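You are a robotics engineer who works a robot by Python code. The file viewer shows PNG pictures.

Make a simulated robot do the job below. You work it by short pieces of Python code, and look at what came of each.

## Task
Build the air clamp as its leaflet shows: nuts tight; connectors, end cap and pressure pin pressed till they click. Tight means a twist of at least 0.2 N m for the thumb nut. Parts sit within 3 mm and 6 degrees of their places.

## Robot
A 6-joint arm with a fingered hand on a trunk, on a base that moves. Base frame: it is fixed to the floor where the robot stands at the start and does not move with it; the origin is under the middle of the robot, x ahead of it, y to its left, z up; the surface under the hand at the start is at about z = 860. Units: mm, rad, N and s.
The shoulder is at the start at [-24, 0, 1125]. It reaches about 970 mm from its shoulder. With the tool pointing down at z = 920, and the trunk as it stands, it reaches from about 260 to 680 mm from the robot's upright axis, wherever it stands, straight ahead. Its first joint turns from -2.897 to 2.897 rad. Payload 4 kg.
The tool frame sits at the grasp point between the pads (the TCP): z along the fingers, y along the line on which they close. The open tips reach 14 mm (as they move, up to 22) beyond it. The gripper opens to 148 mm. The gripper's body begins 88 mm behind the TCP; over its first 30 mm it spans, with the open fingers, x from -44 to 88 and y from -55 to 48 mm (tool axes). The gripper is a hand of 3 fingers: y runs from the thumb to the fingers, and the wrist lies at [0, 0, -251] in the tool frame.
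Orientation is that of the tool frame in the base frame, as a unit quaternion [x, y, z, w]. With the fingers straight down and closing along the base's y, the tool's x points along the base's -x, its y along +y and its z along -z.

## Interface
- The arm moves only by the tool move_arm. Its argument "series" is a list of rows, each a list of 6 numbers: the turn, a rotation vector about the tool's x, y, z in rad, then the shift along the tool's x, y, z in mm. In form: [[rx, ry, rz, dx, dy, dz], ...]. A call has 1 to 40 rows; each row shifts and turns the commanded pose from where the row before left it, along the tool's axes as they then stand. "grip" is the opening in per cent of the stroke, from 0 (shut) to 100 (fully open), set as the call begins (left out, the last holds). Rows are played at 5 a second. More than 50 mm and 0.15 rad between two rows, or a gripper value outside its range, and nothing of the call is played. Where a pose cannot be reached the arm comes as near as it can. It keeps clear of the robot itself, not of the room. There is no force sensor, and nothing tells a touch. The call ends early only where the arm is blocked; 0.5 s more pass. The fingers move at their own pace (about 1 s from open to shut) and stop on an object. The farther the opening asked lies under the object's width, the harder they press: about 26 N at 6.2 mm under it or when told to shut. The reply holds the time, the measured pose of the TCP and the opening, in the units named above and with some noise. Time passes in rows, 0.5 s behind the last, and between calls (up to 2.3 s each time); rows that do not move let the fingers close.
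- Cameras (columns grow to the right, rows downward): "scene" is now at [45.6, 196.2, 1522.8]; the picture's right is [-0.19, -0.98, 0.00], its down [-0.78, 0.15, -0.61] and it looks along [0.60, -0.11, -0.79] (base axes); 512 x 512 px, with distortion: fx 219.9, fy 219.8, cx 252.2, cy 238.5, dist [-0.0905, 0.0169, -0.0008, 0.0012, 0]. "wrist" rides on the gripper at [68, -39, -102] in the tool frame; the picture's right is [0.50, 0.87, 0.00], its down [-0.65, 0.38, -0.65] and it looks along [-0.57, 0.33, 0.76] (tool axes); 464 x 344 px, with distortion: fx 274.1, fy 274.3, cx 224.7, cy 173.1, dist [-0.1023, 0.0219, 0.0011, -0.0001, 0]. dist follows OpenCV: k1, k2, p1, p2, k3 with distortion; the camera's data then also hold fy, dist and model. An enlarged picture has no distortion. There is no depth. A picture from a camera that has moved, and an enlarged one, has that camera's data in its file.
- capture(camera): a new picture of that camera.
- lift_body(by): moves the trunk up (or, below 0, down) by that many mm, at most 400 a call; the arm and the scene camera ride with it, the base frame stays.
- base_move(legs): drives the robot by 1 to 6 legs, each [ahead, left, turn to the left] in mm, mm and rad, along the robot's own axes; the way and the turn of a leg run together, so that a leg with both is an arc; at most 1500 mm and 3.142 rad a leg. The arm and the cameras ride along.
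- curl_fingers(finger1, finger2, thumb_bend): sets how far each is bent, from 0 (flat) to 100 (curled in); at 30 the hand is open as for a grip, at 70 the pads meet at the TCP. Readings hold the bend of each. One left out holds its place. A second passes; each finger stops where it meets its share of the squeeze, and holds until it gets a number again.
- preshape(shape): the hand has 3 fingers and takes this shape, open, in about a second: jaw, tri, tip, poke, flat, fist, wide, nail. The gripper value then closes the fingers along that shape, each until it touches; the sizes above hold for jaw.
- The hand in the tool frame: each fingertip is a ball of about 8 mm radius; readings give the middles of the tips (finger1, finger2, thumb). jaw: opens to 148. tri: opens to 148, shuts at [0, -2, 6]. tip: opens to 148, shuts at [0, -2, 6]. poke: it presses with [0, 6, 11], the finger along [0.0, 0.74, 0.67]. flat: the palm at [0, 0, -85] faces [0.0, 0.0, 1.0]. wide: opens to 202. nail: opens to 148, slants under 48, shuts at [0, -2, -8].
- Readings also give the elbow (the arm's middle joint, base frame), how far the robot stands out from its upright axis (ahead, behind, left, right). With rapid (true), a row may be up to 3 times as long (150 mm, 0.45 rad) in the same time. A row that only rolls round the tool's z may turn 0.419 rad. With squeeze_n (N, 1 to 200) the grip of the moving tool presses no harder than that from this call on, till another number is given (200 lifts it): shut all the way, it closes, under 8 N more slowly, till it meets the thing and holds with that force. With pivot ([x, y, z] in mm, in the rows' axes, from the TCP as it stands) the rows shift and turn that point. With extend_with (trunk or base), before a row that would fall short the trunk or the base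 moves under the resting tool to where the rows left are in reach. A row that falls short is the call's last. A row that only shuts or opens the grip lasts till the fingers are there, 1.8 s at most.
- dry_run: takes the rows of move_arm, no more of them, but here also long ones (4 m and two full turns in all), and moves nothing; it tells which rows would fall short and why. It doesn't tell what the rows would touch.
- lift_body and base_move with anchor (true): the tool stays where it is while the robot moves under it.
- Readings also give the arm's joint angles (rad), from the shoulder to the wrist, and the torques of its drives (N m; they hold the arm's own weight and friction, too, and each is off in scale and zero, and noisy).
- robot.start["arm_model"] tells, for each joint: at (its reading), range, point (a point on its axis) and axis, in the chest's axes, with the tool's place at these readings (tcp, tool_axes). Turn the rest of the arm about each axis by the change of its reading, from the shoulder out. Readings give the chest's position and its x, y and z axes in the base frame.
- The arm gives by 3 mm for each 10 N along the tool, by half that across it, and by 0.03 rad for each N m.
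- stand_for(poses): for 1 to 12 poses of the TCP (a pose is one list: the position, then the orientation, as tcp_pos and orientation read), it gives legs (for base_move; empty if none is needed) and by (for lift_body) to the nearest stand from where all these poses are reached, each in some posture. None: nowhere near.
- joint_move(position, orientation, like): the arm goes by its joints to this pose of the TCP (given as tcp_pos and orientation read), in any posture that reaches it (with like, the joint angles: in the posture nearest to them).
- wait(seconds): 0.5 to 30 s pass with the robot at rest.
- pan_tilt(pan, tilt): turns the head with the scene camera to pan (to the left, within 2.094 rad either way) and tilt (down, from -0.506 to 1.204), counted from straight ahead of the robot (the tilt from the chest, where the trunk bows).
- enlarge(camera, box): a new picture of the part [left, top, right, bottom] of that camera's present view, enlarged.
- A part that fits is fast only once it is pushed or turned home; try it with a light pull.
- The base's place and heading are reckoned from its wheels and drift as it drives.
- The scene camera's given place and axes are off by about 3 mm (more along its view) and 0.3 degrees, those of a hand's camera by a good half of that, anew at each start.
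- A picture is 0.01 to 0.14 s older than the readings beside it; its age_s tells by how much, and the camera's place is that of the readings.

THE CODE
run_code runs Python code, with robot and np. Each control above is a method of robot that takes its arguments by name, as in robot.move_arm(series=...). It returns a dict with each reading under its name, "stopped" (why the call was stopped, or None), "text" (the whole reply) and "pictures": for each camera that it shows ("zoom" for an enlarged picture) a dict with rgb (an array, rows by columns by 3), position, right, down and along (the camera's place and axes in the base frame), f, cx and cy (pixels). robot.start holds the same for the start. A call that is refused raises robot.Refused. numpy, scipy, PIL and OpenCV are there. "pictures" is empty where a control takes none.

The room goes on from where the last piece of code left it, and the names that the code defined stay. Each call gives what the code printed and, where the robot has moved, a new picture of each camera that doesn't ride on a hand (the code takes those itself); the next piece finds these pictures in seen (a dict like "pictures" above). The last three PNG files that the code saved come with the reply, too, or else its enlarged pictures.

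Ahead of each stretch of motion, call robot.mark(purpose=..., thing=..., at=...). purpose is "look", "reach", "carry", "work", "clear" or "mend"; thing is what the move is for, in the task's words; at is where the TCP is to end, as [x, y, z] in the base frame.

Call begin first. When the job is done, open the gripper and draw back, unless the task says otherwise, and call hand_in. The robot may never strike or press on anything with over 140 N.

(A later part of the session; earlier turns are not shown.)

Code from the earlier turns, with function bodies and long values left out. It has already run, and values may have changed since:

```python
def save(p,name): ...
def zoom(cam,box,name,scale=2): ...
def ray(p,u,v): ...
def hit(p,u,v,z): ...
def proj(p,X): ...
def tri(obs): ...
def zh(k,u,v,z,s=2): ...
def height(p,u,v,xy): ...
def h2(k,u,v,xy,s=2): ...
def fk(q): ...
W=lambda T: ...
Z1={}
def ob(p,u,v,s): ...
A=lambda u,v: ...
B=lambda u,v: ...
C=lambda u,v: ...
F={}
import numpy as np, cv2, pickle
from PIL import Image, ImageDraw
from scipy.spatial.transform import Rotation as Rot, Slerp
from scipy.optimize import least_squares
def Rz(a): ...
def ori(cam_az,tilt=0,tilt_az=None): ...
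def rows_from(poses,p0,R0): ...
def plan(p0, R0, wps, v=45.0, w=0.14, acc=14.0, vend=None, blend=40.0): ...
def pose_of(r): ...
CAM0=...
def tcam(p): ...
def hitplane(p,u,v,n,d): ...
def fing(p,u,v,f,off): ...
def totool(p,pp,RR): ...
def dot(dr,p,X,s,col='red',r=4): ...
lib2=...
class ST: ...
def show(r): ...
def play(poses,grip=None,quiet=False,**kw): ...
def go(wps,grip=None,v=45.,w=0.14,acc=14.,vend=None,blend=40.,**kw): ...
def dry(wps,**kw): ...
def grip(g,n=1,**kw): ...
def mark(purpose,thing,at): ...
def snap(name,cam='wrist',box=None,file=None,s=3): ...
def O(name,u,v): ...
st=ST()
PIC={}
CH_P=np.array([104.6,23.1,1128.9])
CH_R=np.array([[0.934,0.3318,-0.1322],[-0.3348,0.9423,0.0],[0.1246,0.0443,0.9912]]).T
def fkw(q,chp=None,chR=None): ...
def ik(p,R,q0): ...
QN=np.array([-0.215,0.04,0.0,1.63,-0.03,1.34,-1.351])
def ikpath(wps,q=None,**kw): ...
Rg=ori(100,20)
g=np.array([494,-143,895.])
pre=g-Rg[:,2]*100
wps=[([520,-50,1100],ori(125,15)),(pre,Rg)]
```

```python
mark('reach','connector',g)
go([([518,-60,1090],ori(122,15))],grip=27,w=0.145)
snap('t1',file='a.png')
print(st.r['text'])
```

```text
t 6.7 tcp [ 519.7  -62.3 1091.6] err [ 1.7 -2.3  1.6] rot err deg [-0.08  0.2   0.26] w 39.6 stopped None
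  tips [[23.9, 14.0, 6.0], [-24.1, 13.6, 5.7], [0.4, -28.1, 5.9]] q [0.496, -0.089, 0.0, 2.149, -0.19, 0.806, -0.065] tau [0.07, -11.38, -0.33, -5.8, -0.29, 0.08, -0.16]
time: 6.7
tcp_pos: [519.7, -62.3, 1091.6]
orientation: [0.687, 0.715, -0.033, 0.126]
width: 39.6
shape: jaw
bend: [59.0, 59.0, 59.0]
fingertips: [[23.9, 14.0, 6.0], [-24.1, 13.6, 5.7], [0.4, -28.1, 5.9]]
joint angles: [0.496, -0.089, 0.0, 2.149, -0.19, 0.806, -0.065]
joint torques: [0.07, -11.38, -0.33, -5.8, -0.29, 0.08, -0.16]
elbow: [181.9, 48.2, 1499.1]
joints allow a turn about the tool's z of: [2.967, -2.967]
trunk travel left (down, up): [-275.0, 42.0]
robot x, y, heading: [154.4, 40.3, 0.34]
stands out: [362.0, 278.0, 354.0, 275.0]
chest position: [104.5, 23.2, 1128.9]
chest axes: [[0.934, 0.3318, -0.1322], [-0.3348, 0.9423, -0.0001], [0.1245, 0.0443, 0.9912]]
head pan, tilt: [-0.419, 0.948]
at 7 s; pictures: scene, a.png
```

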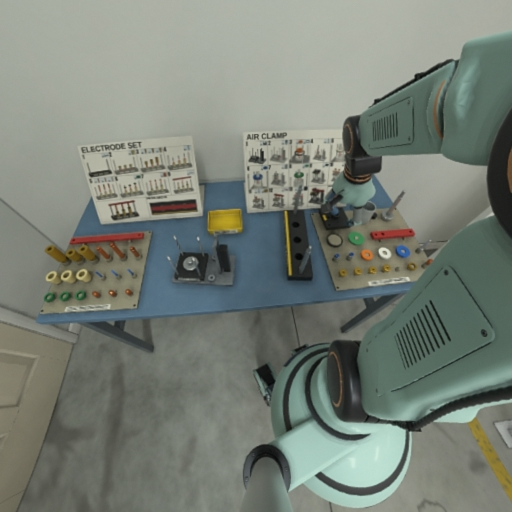

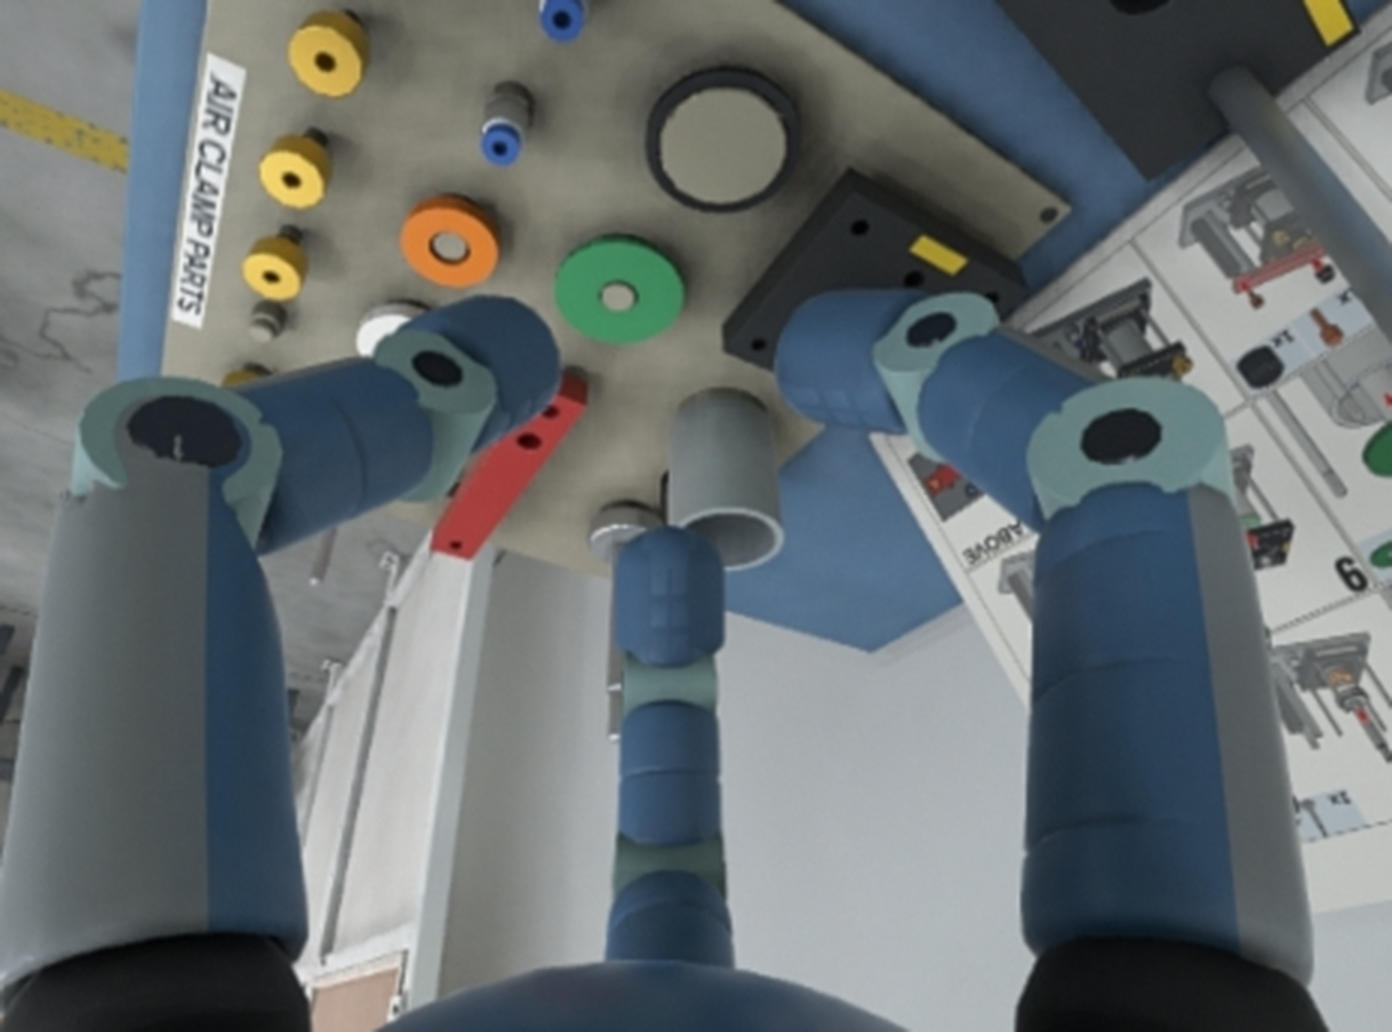

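```python
Wt=tcam(PIC['t1'])
print([fing(Wt,(u+.5)/3-.5,(v+.5)/3-.5,f,9) for f,u,v in [('th',437,368),('f1',931,328),('th',185,430),('f1',1121,436)]])
print(PIC['t1']['position'])
snap('t1a',box=[70,0,210,105],file='a.png')
snap('t1b',box=[175,15,335,135],file='b.png')
snap('s2tray',cam='scene',box=[345,195,435,285],file='c.png',s=2.5);
```

```text
[array([ 38.94, -14.52]), array([42.96, -7.55]), array([ 57.64, -41.1 ]), array([ 54.19, -39.33])]
[ 465.1   24.2 1170.2]
at 7 s; pictures: a.png, b.png, c.png
```

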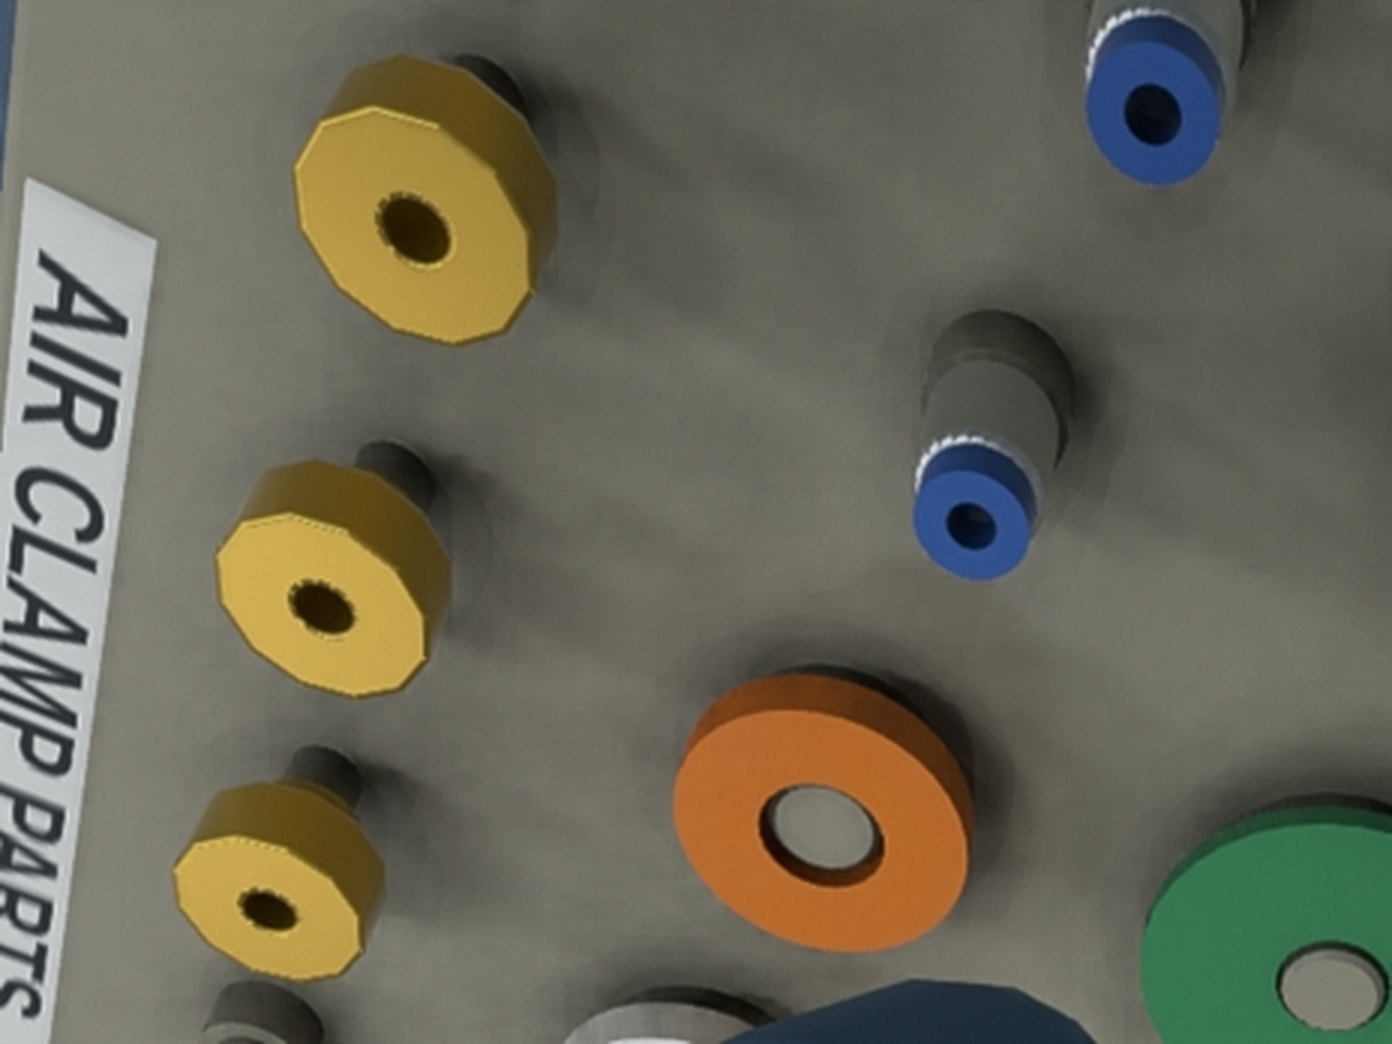

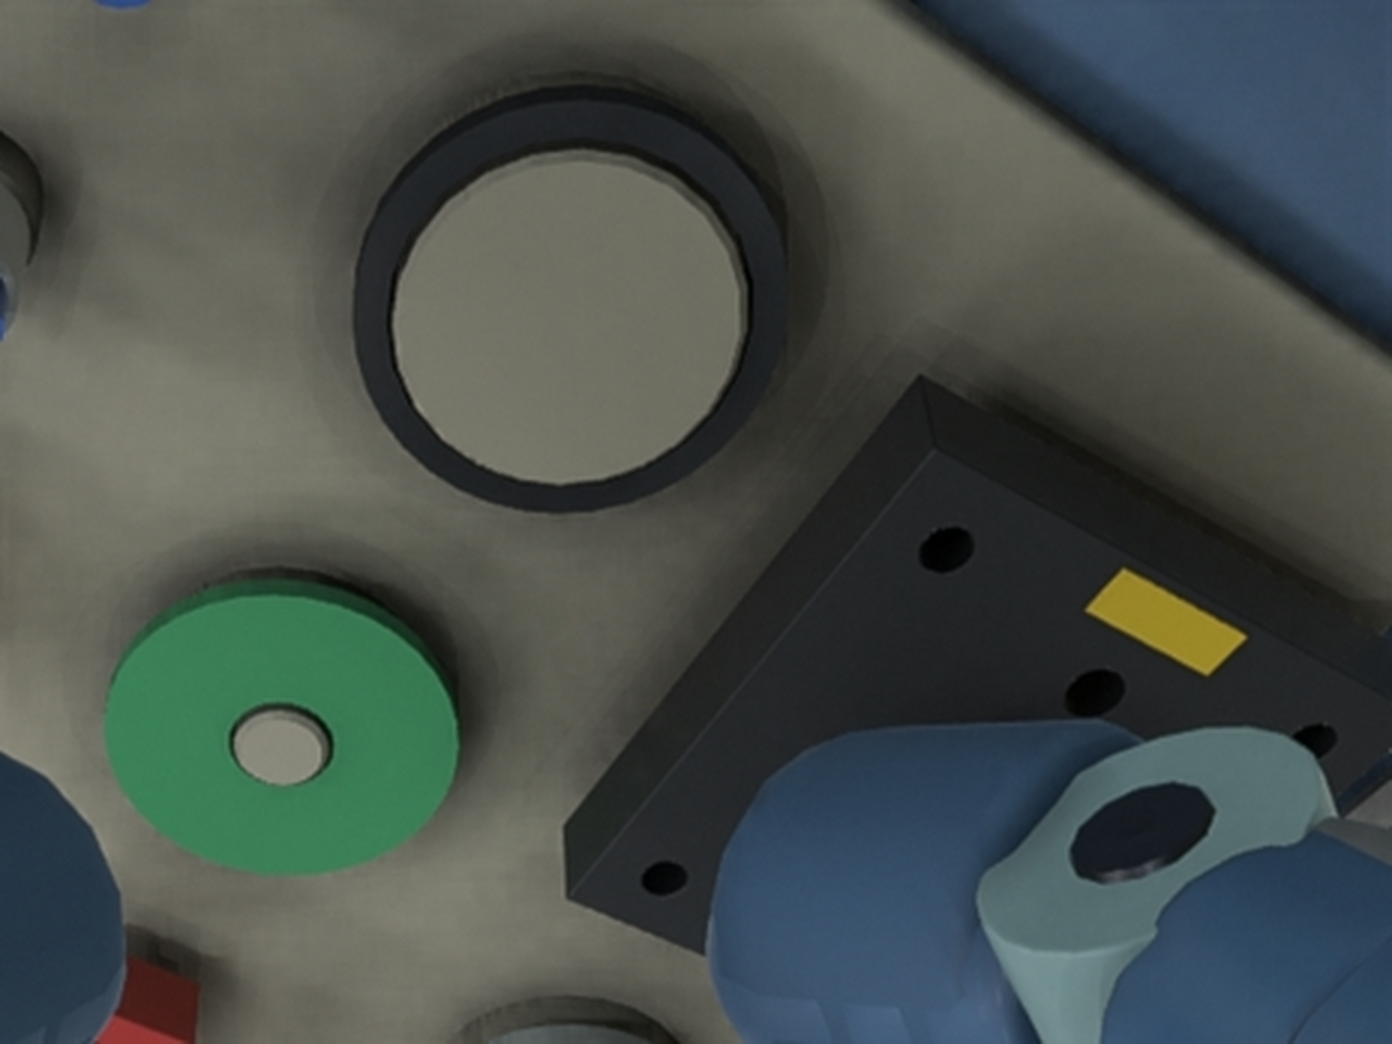

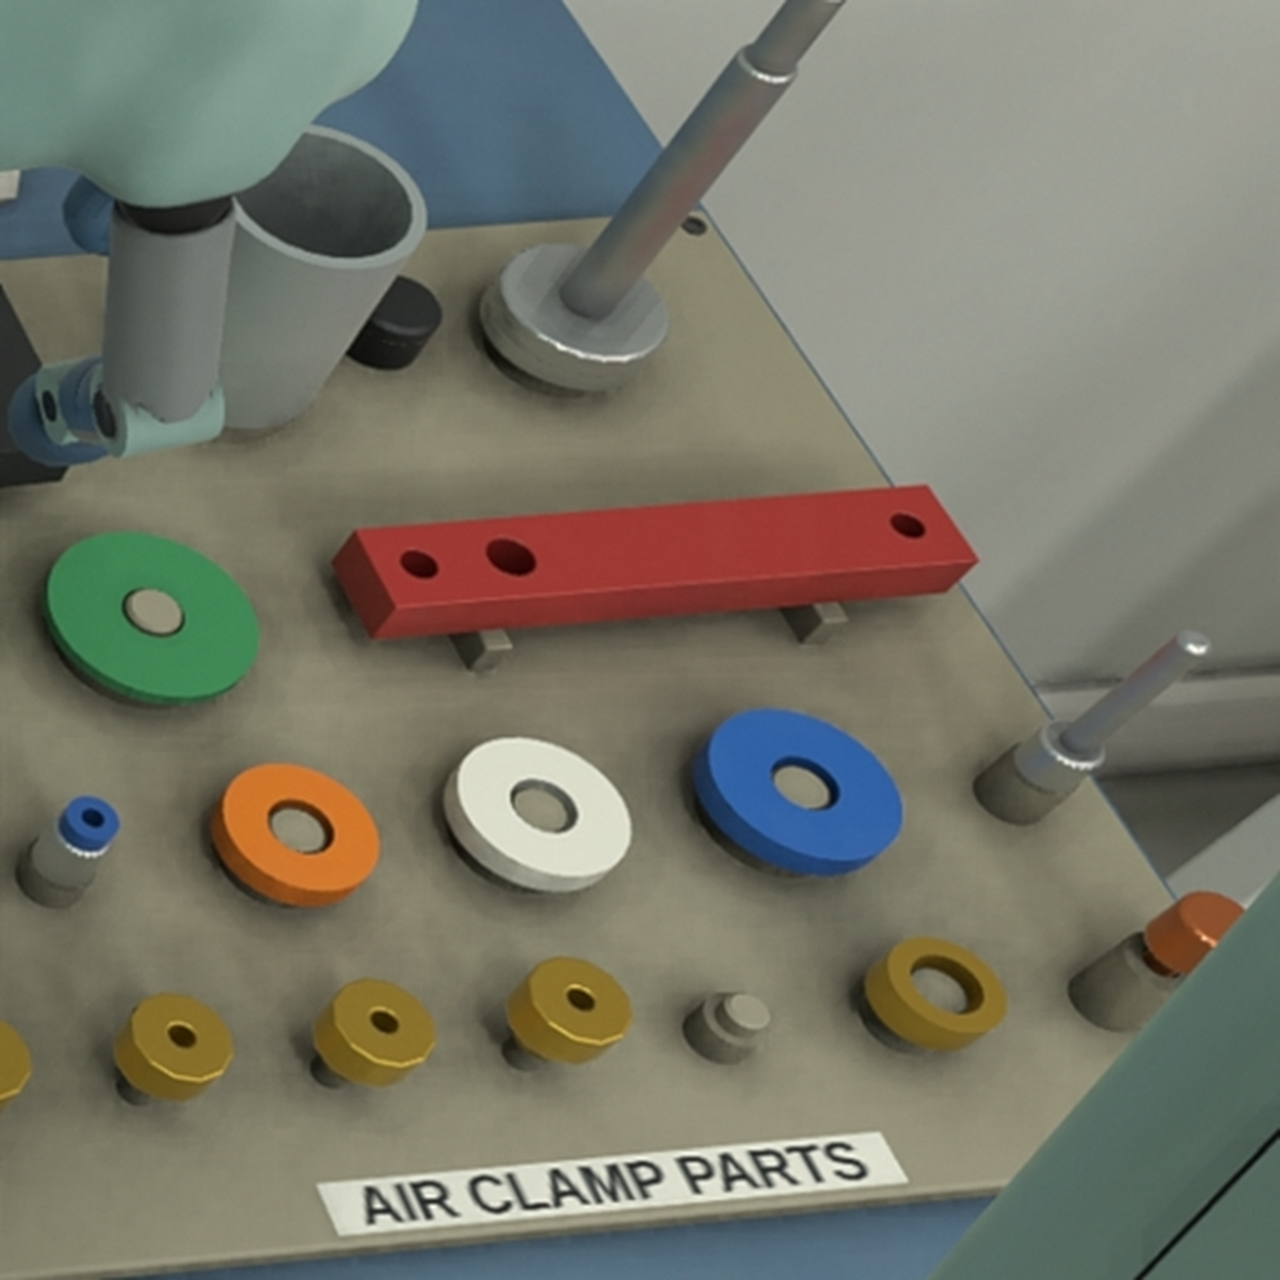

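```python
lib3=r'''
from scipy.ndimage import map_coordinates, gaussian_filter
def rays(p,uv):
    uv=np.atleast_2d(np.array(uv,float))
    if p.get('dist') is not None:
        K=np.array([[p['f'],0,p['cx']],[0,p.get('fy',p['f']),p['cy']],[0,0,1.]])
        xy=cv2.undistortPointsIter(uv.reshape(-1,1,2),K,np.array(p['dist'],float),None,None,(3,100,1e-9)).reshape(-1,2)
    else: xy=(uv-[p['cx'],p['cy']])/p['f']
    return xy[:,:1]*p['right']+xy[:,1:]*p['down']+p['along']
def basis(n):
    n=np.array(n,float)/np.linalg.norm(n);a=np.array([1.,0,0]) if abs(n[0])<.9 else np.array([0,1.,0])
    e1=a-n*(a@n);e1/=np.linalg.norm(e1);return e1,np.cross(n,e1),n
def circ(c,r,n=(0,0,1),N=90,ang=None):
    e1,e2,n=basis(n);a=np.linspace(0,2*np.pi,N,endpoint=False) if ang is None else ang
    return np.array(c,float)+r*(np.cos(a)[:,None]*e1+np.sin(a)[:,None]*e2)
def fitcirc(p,c,r,n=(0,0,1),win=(5,2.5),pol=0,arc=None,fixr=False,N=120,sig=0.8):
    # circle in the plane through c; arc: (from,to) picture angles in degrees (0 right, 90 down), list allowed
    img=gaussian_filter(p['rgb'].astype(float),(sig,sig,0));c=np.array(c,float);e1,e2,n=basis(n)
    for w in win:
        X=circ(c,r,n,N);q=proj(p,X);t=np.roll(q,-1,0)-np.roll(q,1,0);nn=np.c_[t[:,1],-t[:,0]];nn/=np.linalg.norm(nn,axis=1)[:,None]
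        qc=proj(p,c);nn*=np.sign(((q-qc)*nn).sum(1))[:,None]
        ok=(q[:,0]>w+1)&(q[:,1]>w+1)&(q[:,0]<img.shape[1]-w-2)&(q[:,1]<img.shape[0]-w-2)
        if arc is not None:
            an=np.degrees(np.arctan2(*(q-qc).T[::-1]));m=np.zeros(N,bool)
            for a0,a1 in (arc if isinstance(arc,list) else [arc]): m|=((an-a0)%360)<=((a1-a0)%360)
            ok&=m
        q,nn=q[ok],nn[ok];s=np.arange(-w-.25,w+.26,.25);S=q[:,None]+s[None,:,None]*nn[:,None]
        V=np.stack([map_coordinates(img[...,k],[S[...,1],S[...,0]],order=3,mode='nearest') for k in range(3)],-1)
        G=V[:,2:]-V[:,:-2];g=np.linalg.norm(G,axis=-1) if pol==0 else pol*G.sum(-1)
        i=g.argmax(1);gm=g.max(1);good=(i>0)&(i<g.shape[1]-1)&(gm>0.25*np.median(gm))
        E=(q+s[1:-1][i][:,None]*nn)[good];D=rays(p,E);o=np.array(p['position'],float)
        H=o+D*(((c-o)@n)/(D@n))[:,None];xy=np.c_[(H-c)@e1,(H-c)@e2];sc=((c-o)@p['along'])/p['f']
        sol=least_squares(lambda x:np.hypot(xy[:,0]-x[0],xy[:,1]-x[1])-(r if fixr else x[2]),[0,0,r],loss='cauchy',f_scale=0.4*sc)
        c=c+sol.x[0]*e1+sol.x[1]*e2;r=r if fixr else sol.x[2]
    p.setdefault('marks',[]).append((E,proj(p,circ(c,r,n))))
    return c,r,float(np.median(abs(sol.fun))/sc),len(E)
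def view(name,file,extra=None,box=None,gain=1.0):
    p=PIC[name];s=p['s'];im=Image.fromarray(np.clip(p['rgb']*float(gain),0,255).astype('uint8'));im=im.resize((int(im.width*s),int(im.height*s)),Image.LANCZOS);dr=ImageDraw.Draw(im)
    for E,Cc in p.get('marks',[]):
        for x,y in (Cc[::2]+.5)*s-.5: dr.ellipse([x-1,y-1,x+1,y+1],fill='red')
    for X,col in (extra or []):
        for x,y in (np.atleast_2d(proj(p,X))+.5)*s-.5: dr.ellipse([x-1.3,y-1.3,x+1.3,y+1.3],fill=col)
    if box: im=im.crop(box)
    im.save(file)
def corr(p,x):
    q=dict(p);M=np.array([p['right'],p['down'],p['along']],float).T;M2=M@Rot.from_rotvec(x[3:6]).as_matrix()
    q['position']=np.array(p['position'])+M@x[:3];q['right'],q['down'],q['along']=M2.T;return q
def cal(name):
    p=PIC[name];p.setdefault('marks',[]);q=corr(p,CAL[p['cam']]);k=(p['cam'],p['stop'])
    return corr(q,STOPE[k]) if k in STOPE else q
def meas(name,feat,u=None,v=None,z=None,r=None,**kw):
    p=cal(name)
    if z is None:z=FEAT[feat][2]
    if r is None:r=FEAT[feat][3]
    c=FEAT[feat][:3] if u is None else hit(p,*O(name,u,v)[1:],z)
    c,r,e,n=fitcirc(p,c,r,**kw)
    OBS[(name,feat)]=(*proj(p,c),r/((c-p['position'])@p['along'])*p['f'])
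    if feat not in FEAT:FEAT[feat]=np.r_[c,r]
    print(name,feat,c,'r %.2f res %.2f n %d'%(r,e,n))
def mpt(name,feat,u,v,z=880):
    o=O(name,u,v);OBS[(name,feat)]=(o[1],o[2],None)
    if feat not in FEAT:FEAT[feat]=np.r_[hit(cal(name),o[1],o[2],z),1.]
def bundle(verbose=True,only=None):
    global STOPE
    cnt={}
    for n,f in OBS: cnt.setdefault(f,set()).add((PIC[n]['cam'],PIC[n]['stop']))
    fs=[f for f in FEAT if len(cnt.get(f,()))>1];ks=sorted({(PIC[n]['cam'],PIC[n]['stop']) for n,f in OBS if f in fs})
    byp={}
    for (n,f),o in OBS.items():
        if f in fs: byp.setdefault(n,[]).append((fs.index(f),o))
    x0=np.r_[CAL['wrist'],CAL['scene'],np.concatenate([STOPE.get(k,np.zeros(6)) for k in ks]),np.concatenate([FEAT[f] for f in fs])];nk=12+6*len(ks)
    sg=np.r_[[1.8]*3,[.003]*3,3,3,5,[.006]*3,np.tile([.35]*3+[.0012]*3,len(ks))]
    def res(x,det=False):
        Fx=x[nk:].reshape(-1,4);out=[x[:nk]/sg,(Fx[:,3]-x0[nk:].reshape(-1,4)[:,3])/20];D=[]
        for n,L in byp.items():
            p=PIC[n];k=ks.index((p['cam'],p['stop']));q=corr(corr(p,x[:6] if p['cam']=='wrist' else x[6:12]),x[12+6*k:18+6*k])
            I=[i for i,o in L];uv=np.atleast_2d(proj(q,Fx[I,:3]));dep=(Fx[I,:3]-q['position'])@q['along']
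            for j,(i,o) in enumerate(L):
                e=uv[j]-o[:2];er=0 if o[2] is None else Fx[i,3]/dep[j]*p['f']-o[2]
                out.append(np.r_[e/(0.35 if o[2] is not None else 0.8),er/0.4]);D.append((n,fs[i],e*dep[j]/p['f'],er*dep[j]/p['f']))
        return D if det else np.concatenate(out)
    sol=least_squares(res,x0,x_scale=np.r_[sg,np.ones(4*len(fs))],loss='soft_l1',f_scale=2.5);x=sol.x
    sd=np.sqrt(np.diag(np.linalg.pinv(sol.jac.T@sol.jac)))
    CAL['wrist']=x[:6];CAL['scene']=x[6:12];STOPE={k:x[12+6*i:18+6*i] for i,k in enumerate(ks)}
    for i,f in enumerate(fs):FEAT[f]=x[nk+4*i:nk+4*i+4]
    m=np.r_[1,1,1,1e3,1e3,1e3]
    print('wrist',x[:6]*m,'sd',sd[:6]*m);print('scene',x[6:12]*m,'cost',round(sol.cost,1),len(sol.fun)-len(x))
    if verbose:
        for i,f in enumerate(fs):
            if only is None or f in only:print(' ',f,FEAT[f],'sd',sd[nk+4*i:nk+4*i+3])
        for n,f,e,er in res(x,True):
            if np.abs(e).max()>0.45 or abs(er)>0.45:print('   big',n,f,e,round(er,2))
'''
open('lib3.py','w').write(lib3);exec(lib3)
CAL=dict(wrist=np.zeros(6),scene=np.zeros(6));STOPE={};OBS={};FEAT={}
for k,cam,s in (('fix','scene',2.5),('tray','scene',2.5),('wfix','wrist',3),('wfix2','wrist',3)):
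    p=dict(Z1[k]);p.update(cam=cam,s=s,stop=0);PIC['z'+k]=p
meas('t1a','conn2',972,526,895,2.8,pol=1);meas('ztray','conn2',614,951,895,2.8,pol=1,win=(2,1.5));meas('s2tray','conn2',93,819,895,2.8,pol=1,win=(2,1.5))
meas('t1a','conn1',1153,115,895,2.8,pol=1);meas('ztray','conn1',401,968,895,2.8,pol=1,win=(2,1.5))
meas('t1a','nut2',414,230,890,3.5,pol=1,win=(3,2));meas('ztray','nut2',713,1192,890,3.5,pol=1,win=(2,1.5));meas('s2tray','nut2',182,1036,890,3.5,pol=1,win=(2,1.5))
meas('t1a','nut3',322,606,890,3.5,pol=1,win=(3,2));meas('ztray','nut3',937,1176,890,3.5,pol=1,win=(2,1.5));meas('s2tray','nut3',384,1021,890,3.5,pol=1,win=(2,1.5))
meas('t1a','nut4',269,910,890,3.5,pol=1,win=(3,2));meas('s2tray','nut4',581,999,890,3.5,pol=1,win=(2,1.5))
meas('t1a','orange_h',821,835,878,9,pol=1,win=(3,2));meas('ztray','orange_h',845,959,878,9,pol=1,win=(2,1.5));meas('s2tray','orange_h',301,826,878,9,pol=1,win=(2,1.5))
meas('t1b','green_h',281,745,875,8.8,pol=1,win=(2,1.5));meas('ztray','green_h',681,721,875,8.8,pol=1,win=(2,1.5));meas('s2tray','green_h',155,612,875,8.8,pol=1,win=(2,1.5))
meas('t1b','opeg',569,322,875,24,pol=-1,win=(4,2),arc=(20,160));meas('ztray','opeg',361,745,875,24,pol=-1,win=(4,2),arc=(200,20))
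del OBS[('t1b','opeg')],OBS[('ztray','opeg')],FEAT['opeg']
meas('t1b','hFL',946,549,885,4,pol=1,win=(3,2));meas('ztray','hFL',280,532,885,4,pol=1,win=(2,1.5))
meas('t1b','hFR',664,878,885,4,pol=1,win=(3,2));meas('ztray','hFR',543,504,885,4,pol=1,win=(2,1.5))
meas('t1b','hpin',1095,693,885,4.5,pol=1,win=(3,2));meas('ztray','hpin',267,426,885,4.5,pol=1,win=(2,1.5))
meas('zwfix2','s1',987,393,870,4.5,pol=1,win=(3,2));meas('zfix','s1',816,884,870,4.5,pol=1,win=(2,1.5))
meas('zwfix2','s2',296,857,870,4.5,pol=1,win=(3,2))
for f,a,b in [('FL',(161,571),(1064,850)),('FR',(537,587),(939,567)),('BL',(258,267),(743,1006)),('BR',(610,280),(590,764)),('spig',(493,646),(750,626)),('plFL',(220,946),(997,623)),('plBR',(1167,562),(239,184))]:
    mpt('zfix',f,*a,z=F[f][2]);mpt('zwfix',f,*b)
bundle()
view('t1a','a.png')
```

```text
t1a conn2 [ 499.32 -149.57  895.  ] r 2.93 res 0.10 n 120
ztray conn2 [ 489.24 -142.26  895.  ] r 2.72 res 0.04 n 120
s2tray conn2 [ 489.21 -142.16  895.  ] r 2.73 res 0.03 n 120
t1a conn1 [497.96 -96.56 895.  ] r 2.94 res 0.07 n 120
ztray conn1 [488.3  -90.63 895.  ] r 2.76 res 0.05 n 120
t1a nut2 [ 434.61 -152.98  890.  ] r 3.72 res 0.27 n 120
ztray nut2 [ 427.9  -145.31  890.  ] r 3.14 res 0.09 n 120
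s2tray nut2 [ 427.91 -145.19  890.  ] r 3.12 res 0.07 n 120
t1a nut3 [ 434.91 -206.73  890.  ] r 3.73 res 0.29 n 120
ztray nut3 [ 427.81 -197.34  890.  ] r 3.13 res 0.11 n 120
s2tray nut3 [ 427.83 -197.28  890.  ] r 3.10 res 0.15 n 120
t1a nut4 [ 437.65 -260.54  890.  ] r 3.62 res 0.25 n 120
s2tray nut4 [ 430.07 -249.18  890.  ] r 3.06 res 0.16 n 120
t1a orange_h [ 501.31 -216.07  878.  ] r 8.85 res 0.13 n 113
ztray orange_h [ 491.85 -206.66  878.  ] r 8.61 res 0.08 n 100
s2tray orange_h [ 491.82 -206.54  878.  ] r 8.60 res 0.04 n 99
t1b green_h [ 577.72 -203.22  875.  ] r 8.95 res 0.13 n 92
ztray green_h [ 565.97 -194.8   875.  ] r 8.85 res 0.05 n 91
s2tray green_h [ 566.03 -194.68  875.  ] r 8.86 res 0.08 n 89
t1b opeg [ 575.62 -116.52  875.  ] r 24.57 res 0.12 n 46
ztray opeg [ 565.14 -110.65  875.  ] r 23.82 res 0.05 n 60
t1b hFL [ 639.49 -110.23  885.  ] r 3.92 res 0.18 n 120
ztray hFL [ 627.68 -104.96  885.  ] r 3.64 res 0.06 n 120
t1b hFR [ 644.12 -185.53  885.  ] r 3.86 res 0.11 n 120
ztray hFR [ 631.37 -177.16  885.  ] r 3.62 res 0.13 n 120
t1b hpin [ 677.69 -117.36  885.  ] r 4.66 res 0.18 n 120
ztray hpin [ 664.17 -111.95  885.  ] r 4.34 res 0.07 n 120
zwfix2 s1 [454.78 335.03 870.  ] r 4.56 res 0.00 n 120
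zfix s1 [451.99 332.37 870.  ] r 4.39 res 0.02 n 120
zwfix2 s2 [535.07 325.6  870.  ] r 4.56 res 0.01 n 120
wrist [-0.1  -1.39 -0.05  0.97 -0.23  1.44] sd [1.48 1.47 1.51 2.29 2.67 2.62]
scene [ 0.08 -3.55 -3.05  5.23 -0.16 -5.95] cost 9.3 69
  conn2 [ 498.18 -145.83  897.9     2.83] sd [1.44 2.68 3.23]
  conn1 [496.91 -93.73 897.8    2.87] sd [1.41 2.26 3.37]
  nut2 [ 434.8  -147.23  895.93    3.44] sd [1.32 2.66 3.12]
  nut3 [ 435.04 -199.49  895.97    3.4 ] sd [1.4  3.07 3.06]
  nut4 [ 437.66 -251.72  896.01    3.39] sd [1.48 3.5  3.05]
  orange_h [ 499.73 -209.03  883.71    8.63] sd [1.51 3.18 3.22]
  green_h [ 574.51 -197.1   880.34    8.82] sd [1.9  3.17 3.47]
  hFL [ 631.11 -103.32  896.53    3.71] sd [3.34 2.85 4.91]
  hFR [ 635.7  -175.55  896.07    3.66] sd [2.61 3.25 3.86]
  hpin [ 667.31 -109.99  896.91    4.4 ] sd [5.59 3.9  7.19]
  s1 [454.06 330.8  879.34   4.43] sd [1.63 1.92 6.24]
  FL [469.84 438.17 997.76   1.  ] sd [1.83 3.3  4.68]
  FR [461.31 366.32 997.5    1.  ] sd [1.65 2.42 4.66]
  BL [541.89 429.7  997.75   1.  ] sd [2.57 3.31 4.8 ]
  BR [533.35 357.71 997.88   1.  ] sd [2.43 2.42 4.82]
  spig [501.92 398.6  908.96   1.  ] sd [2.23 2.84 6.02]
  plFL [454.56 463.27 866.71   1.  ] sd [1.9  3.6  6.59]
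  plBR [539.1  251.94 866.52   1.  ] sd [2.76 1.27 6.91]
at 7 s; pictures: a.png
```

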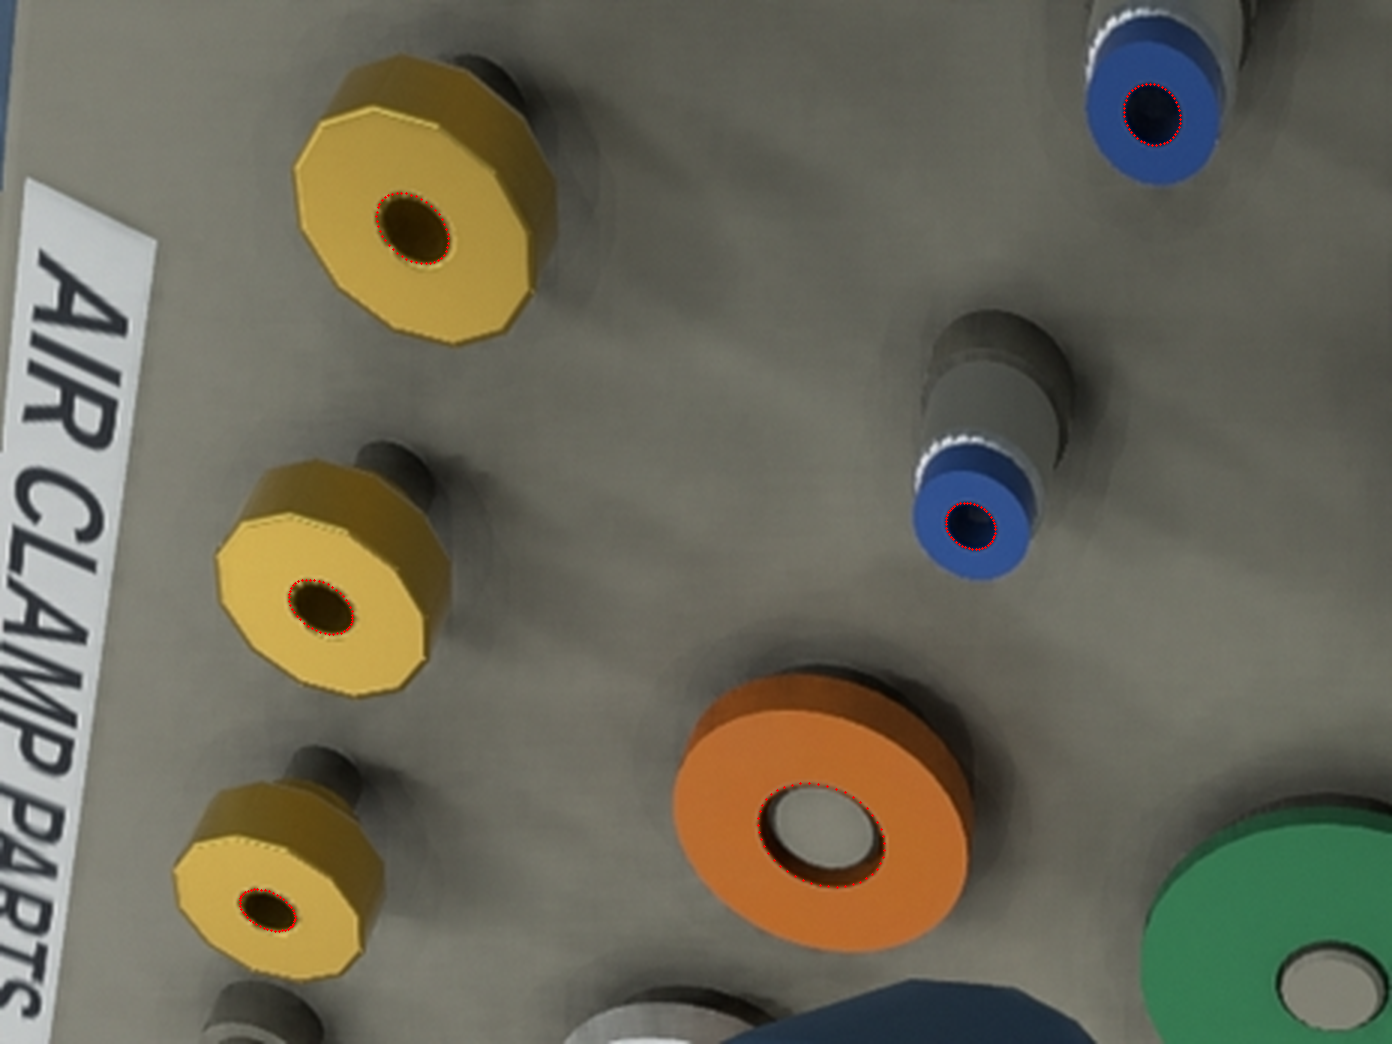

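```python
Rg=ori(100,20);g=np.array([498,-146,884.])-6*Rg[:,2]
mark('reach','connector',g)
go([(g-55*Rg[:,2],Rg)],grip=24,v=40)
snap('t2',file='a.png')
def around(X,half,cam='wrist',name='tmp'):
    p=snap(name,cam);q=proj(corr(p,CAL[cam]),X);h=half*(0.75 if cam=='wrist' else 1)
    W_,H_=(464,344) if cam=='wrist' else (512,512)
    x=np.clip(q[0],half,W_-half);y=np.clip(q[1],h,H_-h)
    return [x-half,y-h,x+half,y+h]
snap('t2a',box=around([498,-146,884],45),file='b.png');
```

```text
t 8.5 tcp [ 494.3 -128.9  940.4] err [-0.08 -3.45 -0.92] rot err deg [ 0.12 -0.08  0.17] w 36.1 stopped None
  tips [[22.5, 12.5, 6.2], [-21.8, 13.1, 6.4], [-0.1, -25.9, 5.8]] q [0.576, 0.232, 0.0, 2.323, -0.653, 0.412, 0.712] tau [0.0, -16.83, -0.71, -3.82, -0.29, 0.19, -0.09]
at 8 s; pictures: scene, a.png, b.png
```

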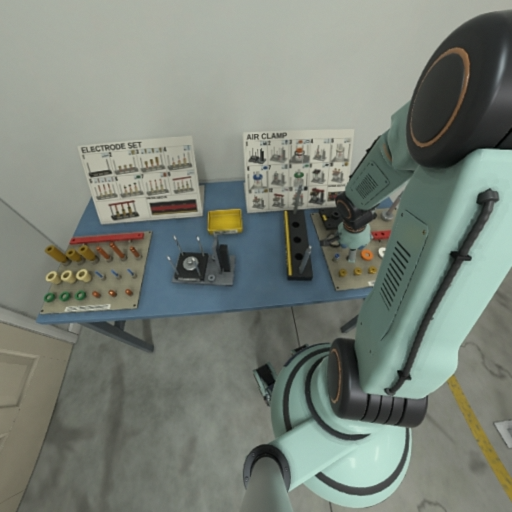

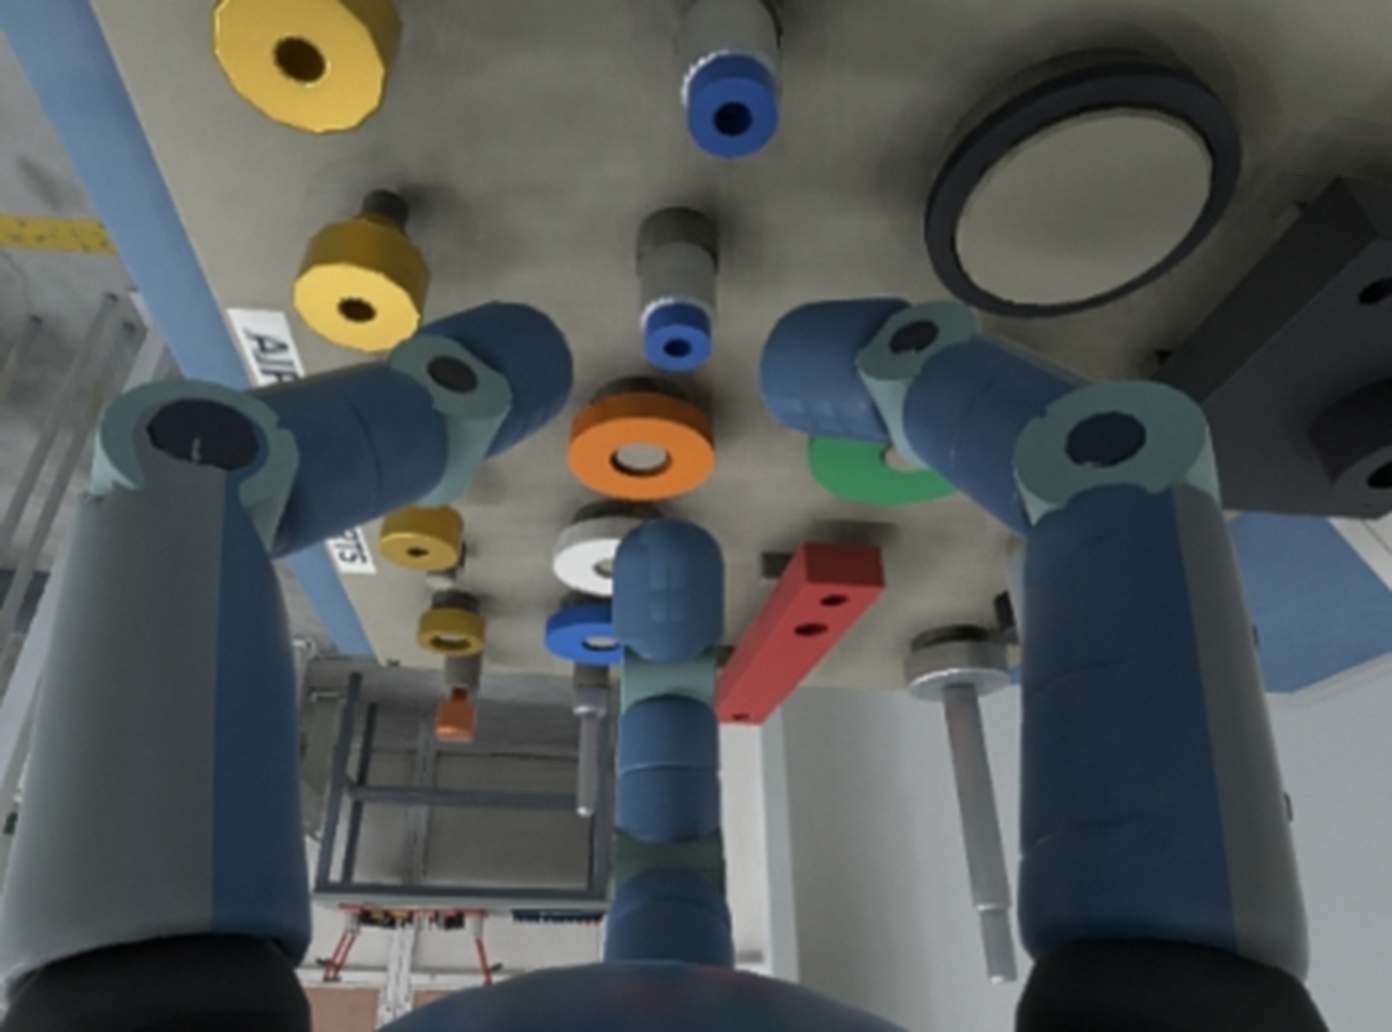

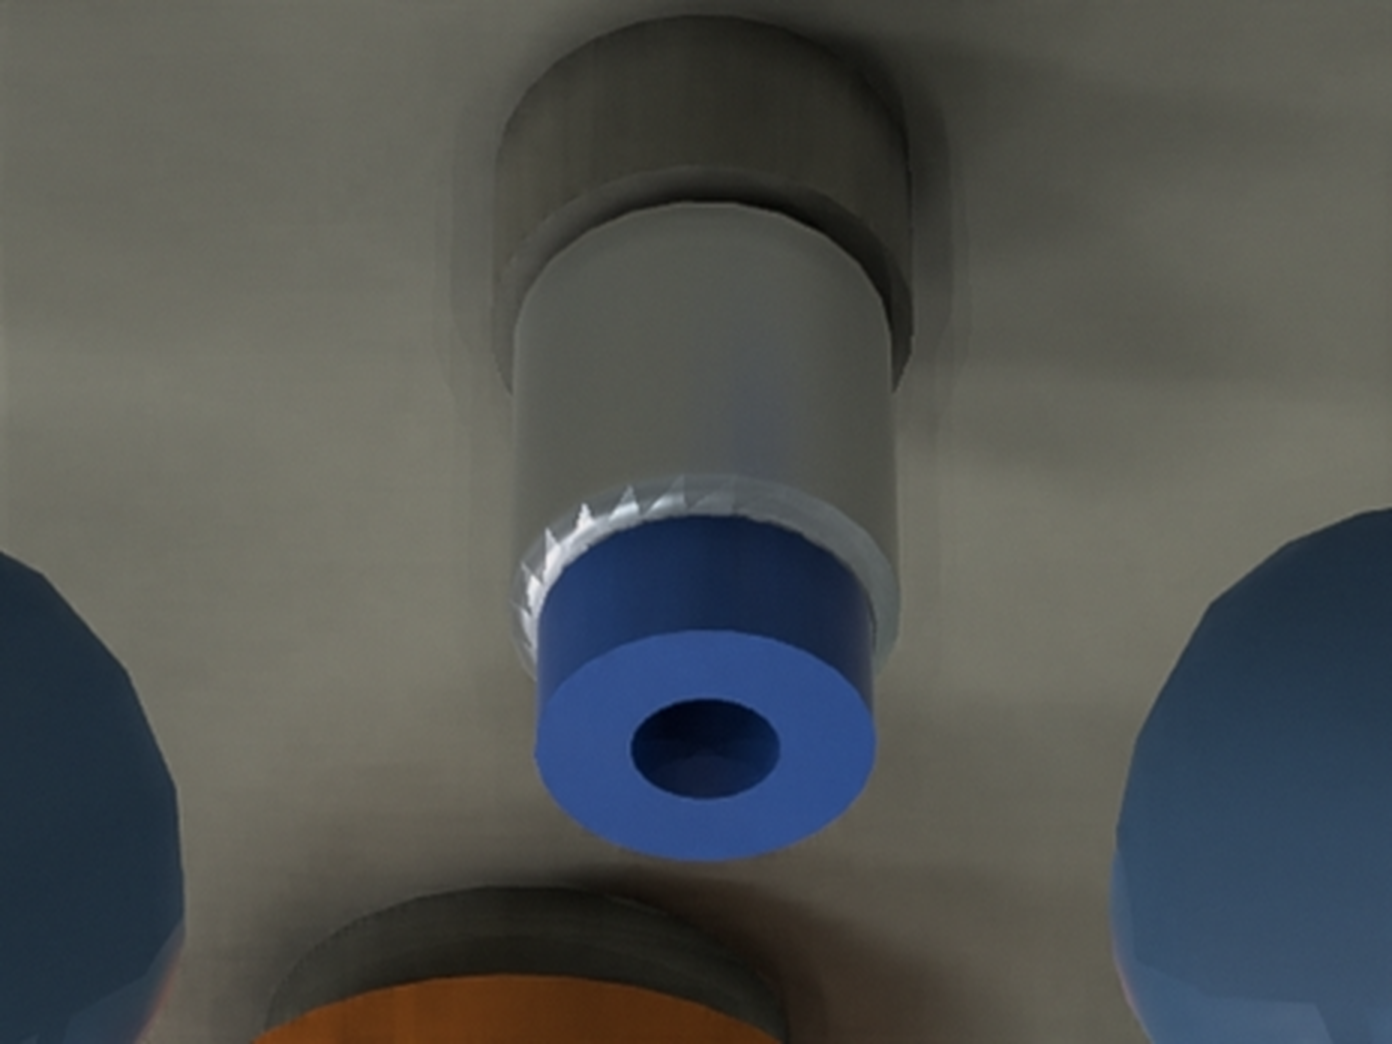

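```python
print(PIC['t2']['position'],PIC['t2a']['position'])
snap('t2b',box=[70,0,230,120],file='a.png');print(PIC['t2b']['position'])
snap('t2c',box=[290,0,464,130],file='b.png')
snap('t2d',box=[120,110,340,275],file='c.png')
p,R=pose_of(st.r);print(p+R@CAM0['position'],fkw(st.r['joint angles'])[0])
p,R=pose_of(st.log[0][3]);print(p,fkw(st.log[0][3]['joint angles'])[0])
```

```text
[ 474.8  -20.8 1008.9] [ 474.8  -20.8 1008.9]
[ 474.8  -20.8 1008.9]
[ 475.    -22.28 1009.66] [ 493.31 -128.29  938.96]
[ 519.7  -62.3 1091.6] [ 518.3   -62.51 1089.96]
at 8 s; pictures: a.png, b.png, c.png
```

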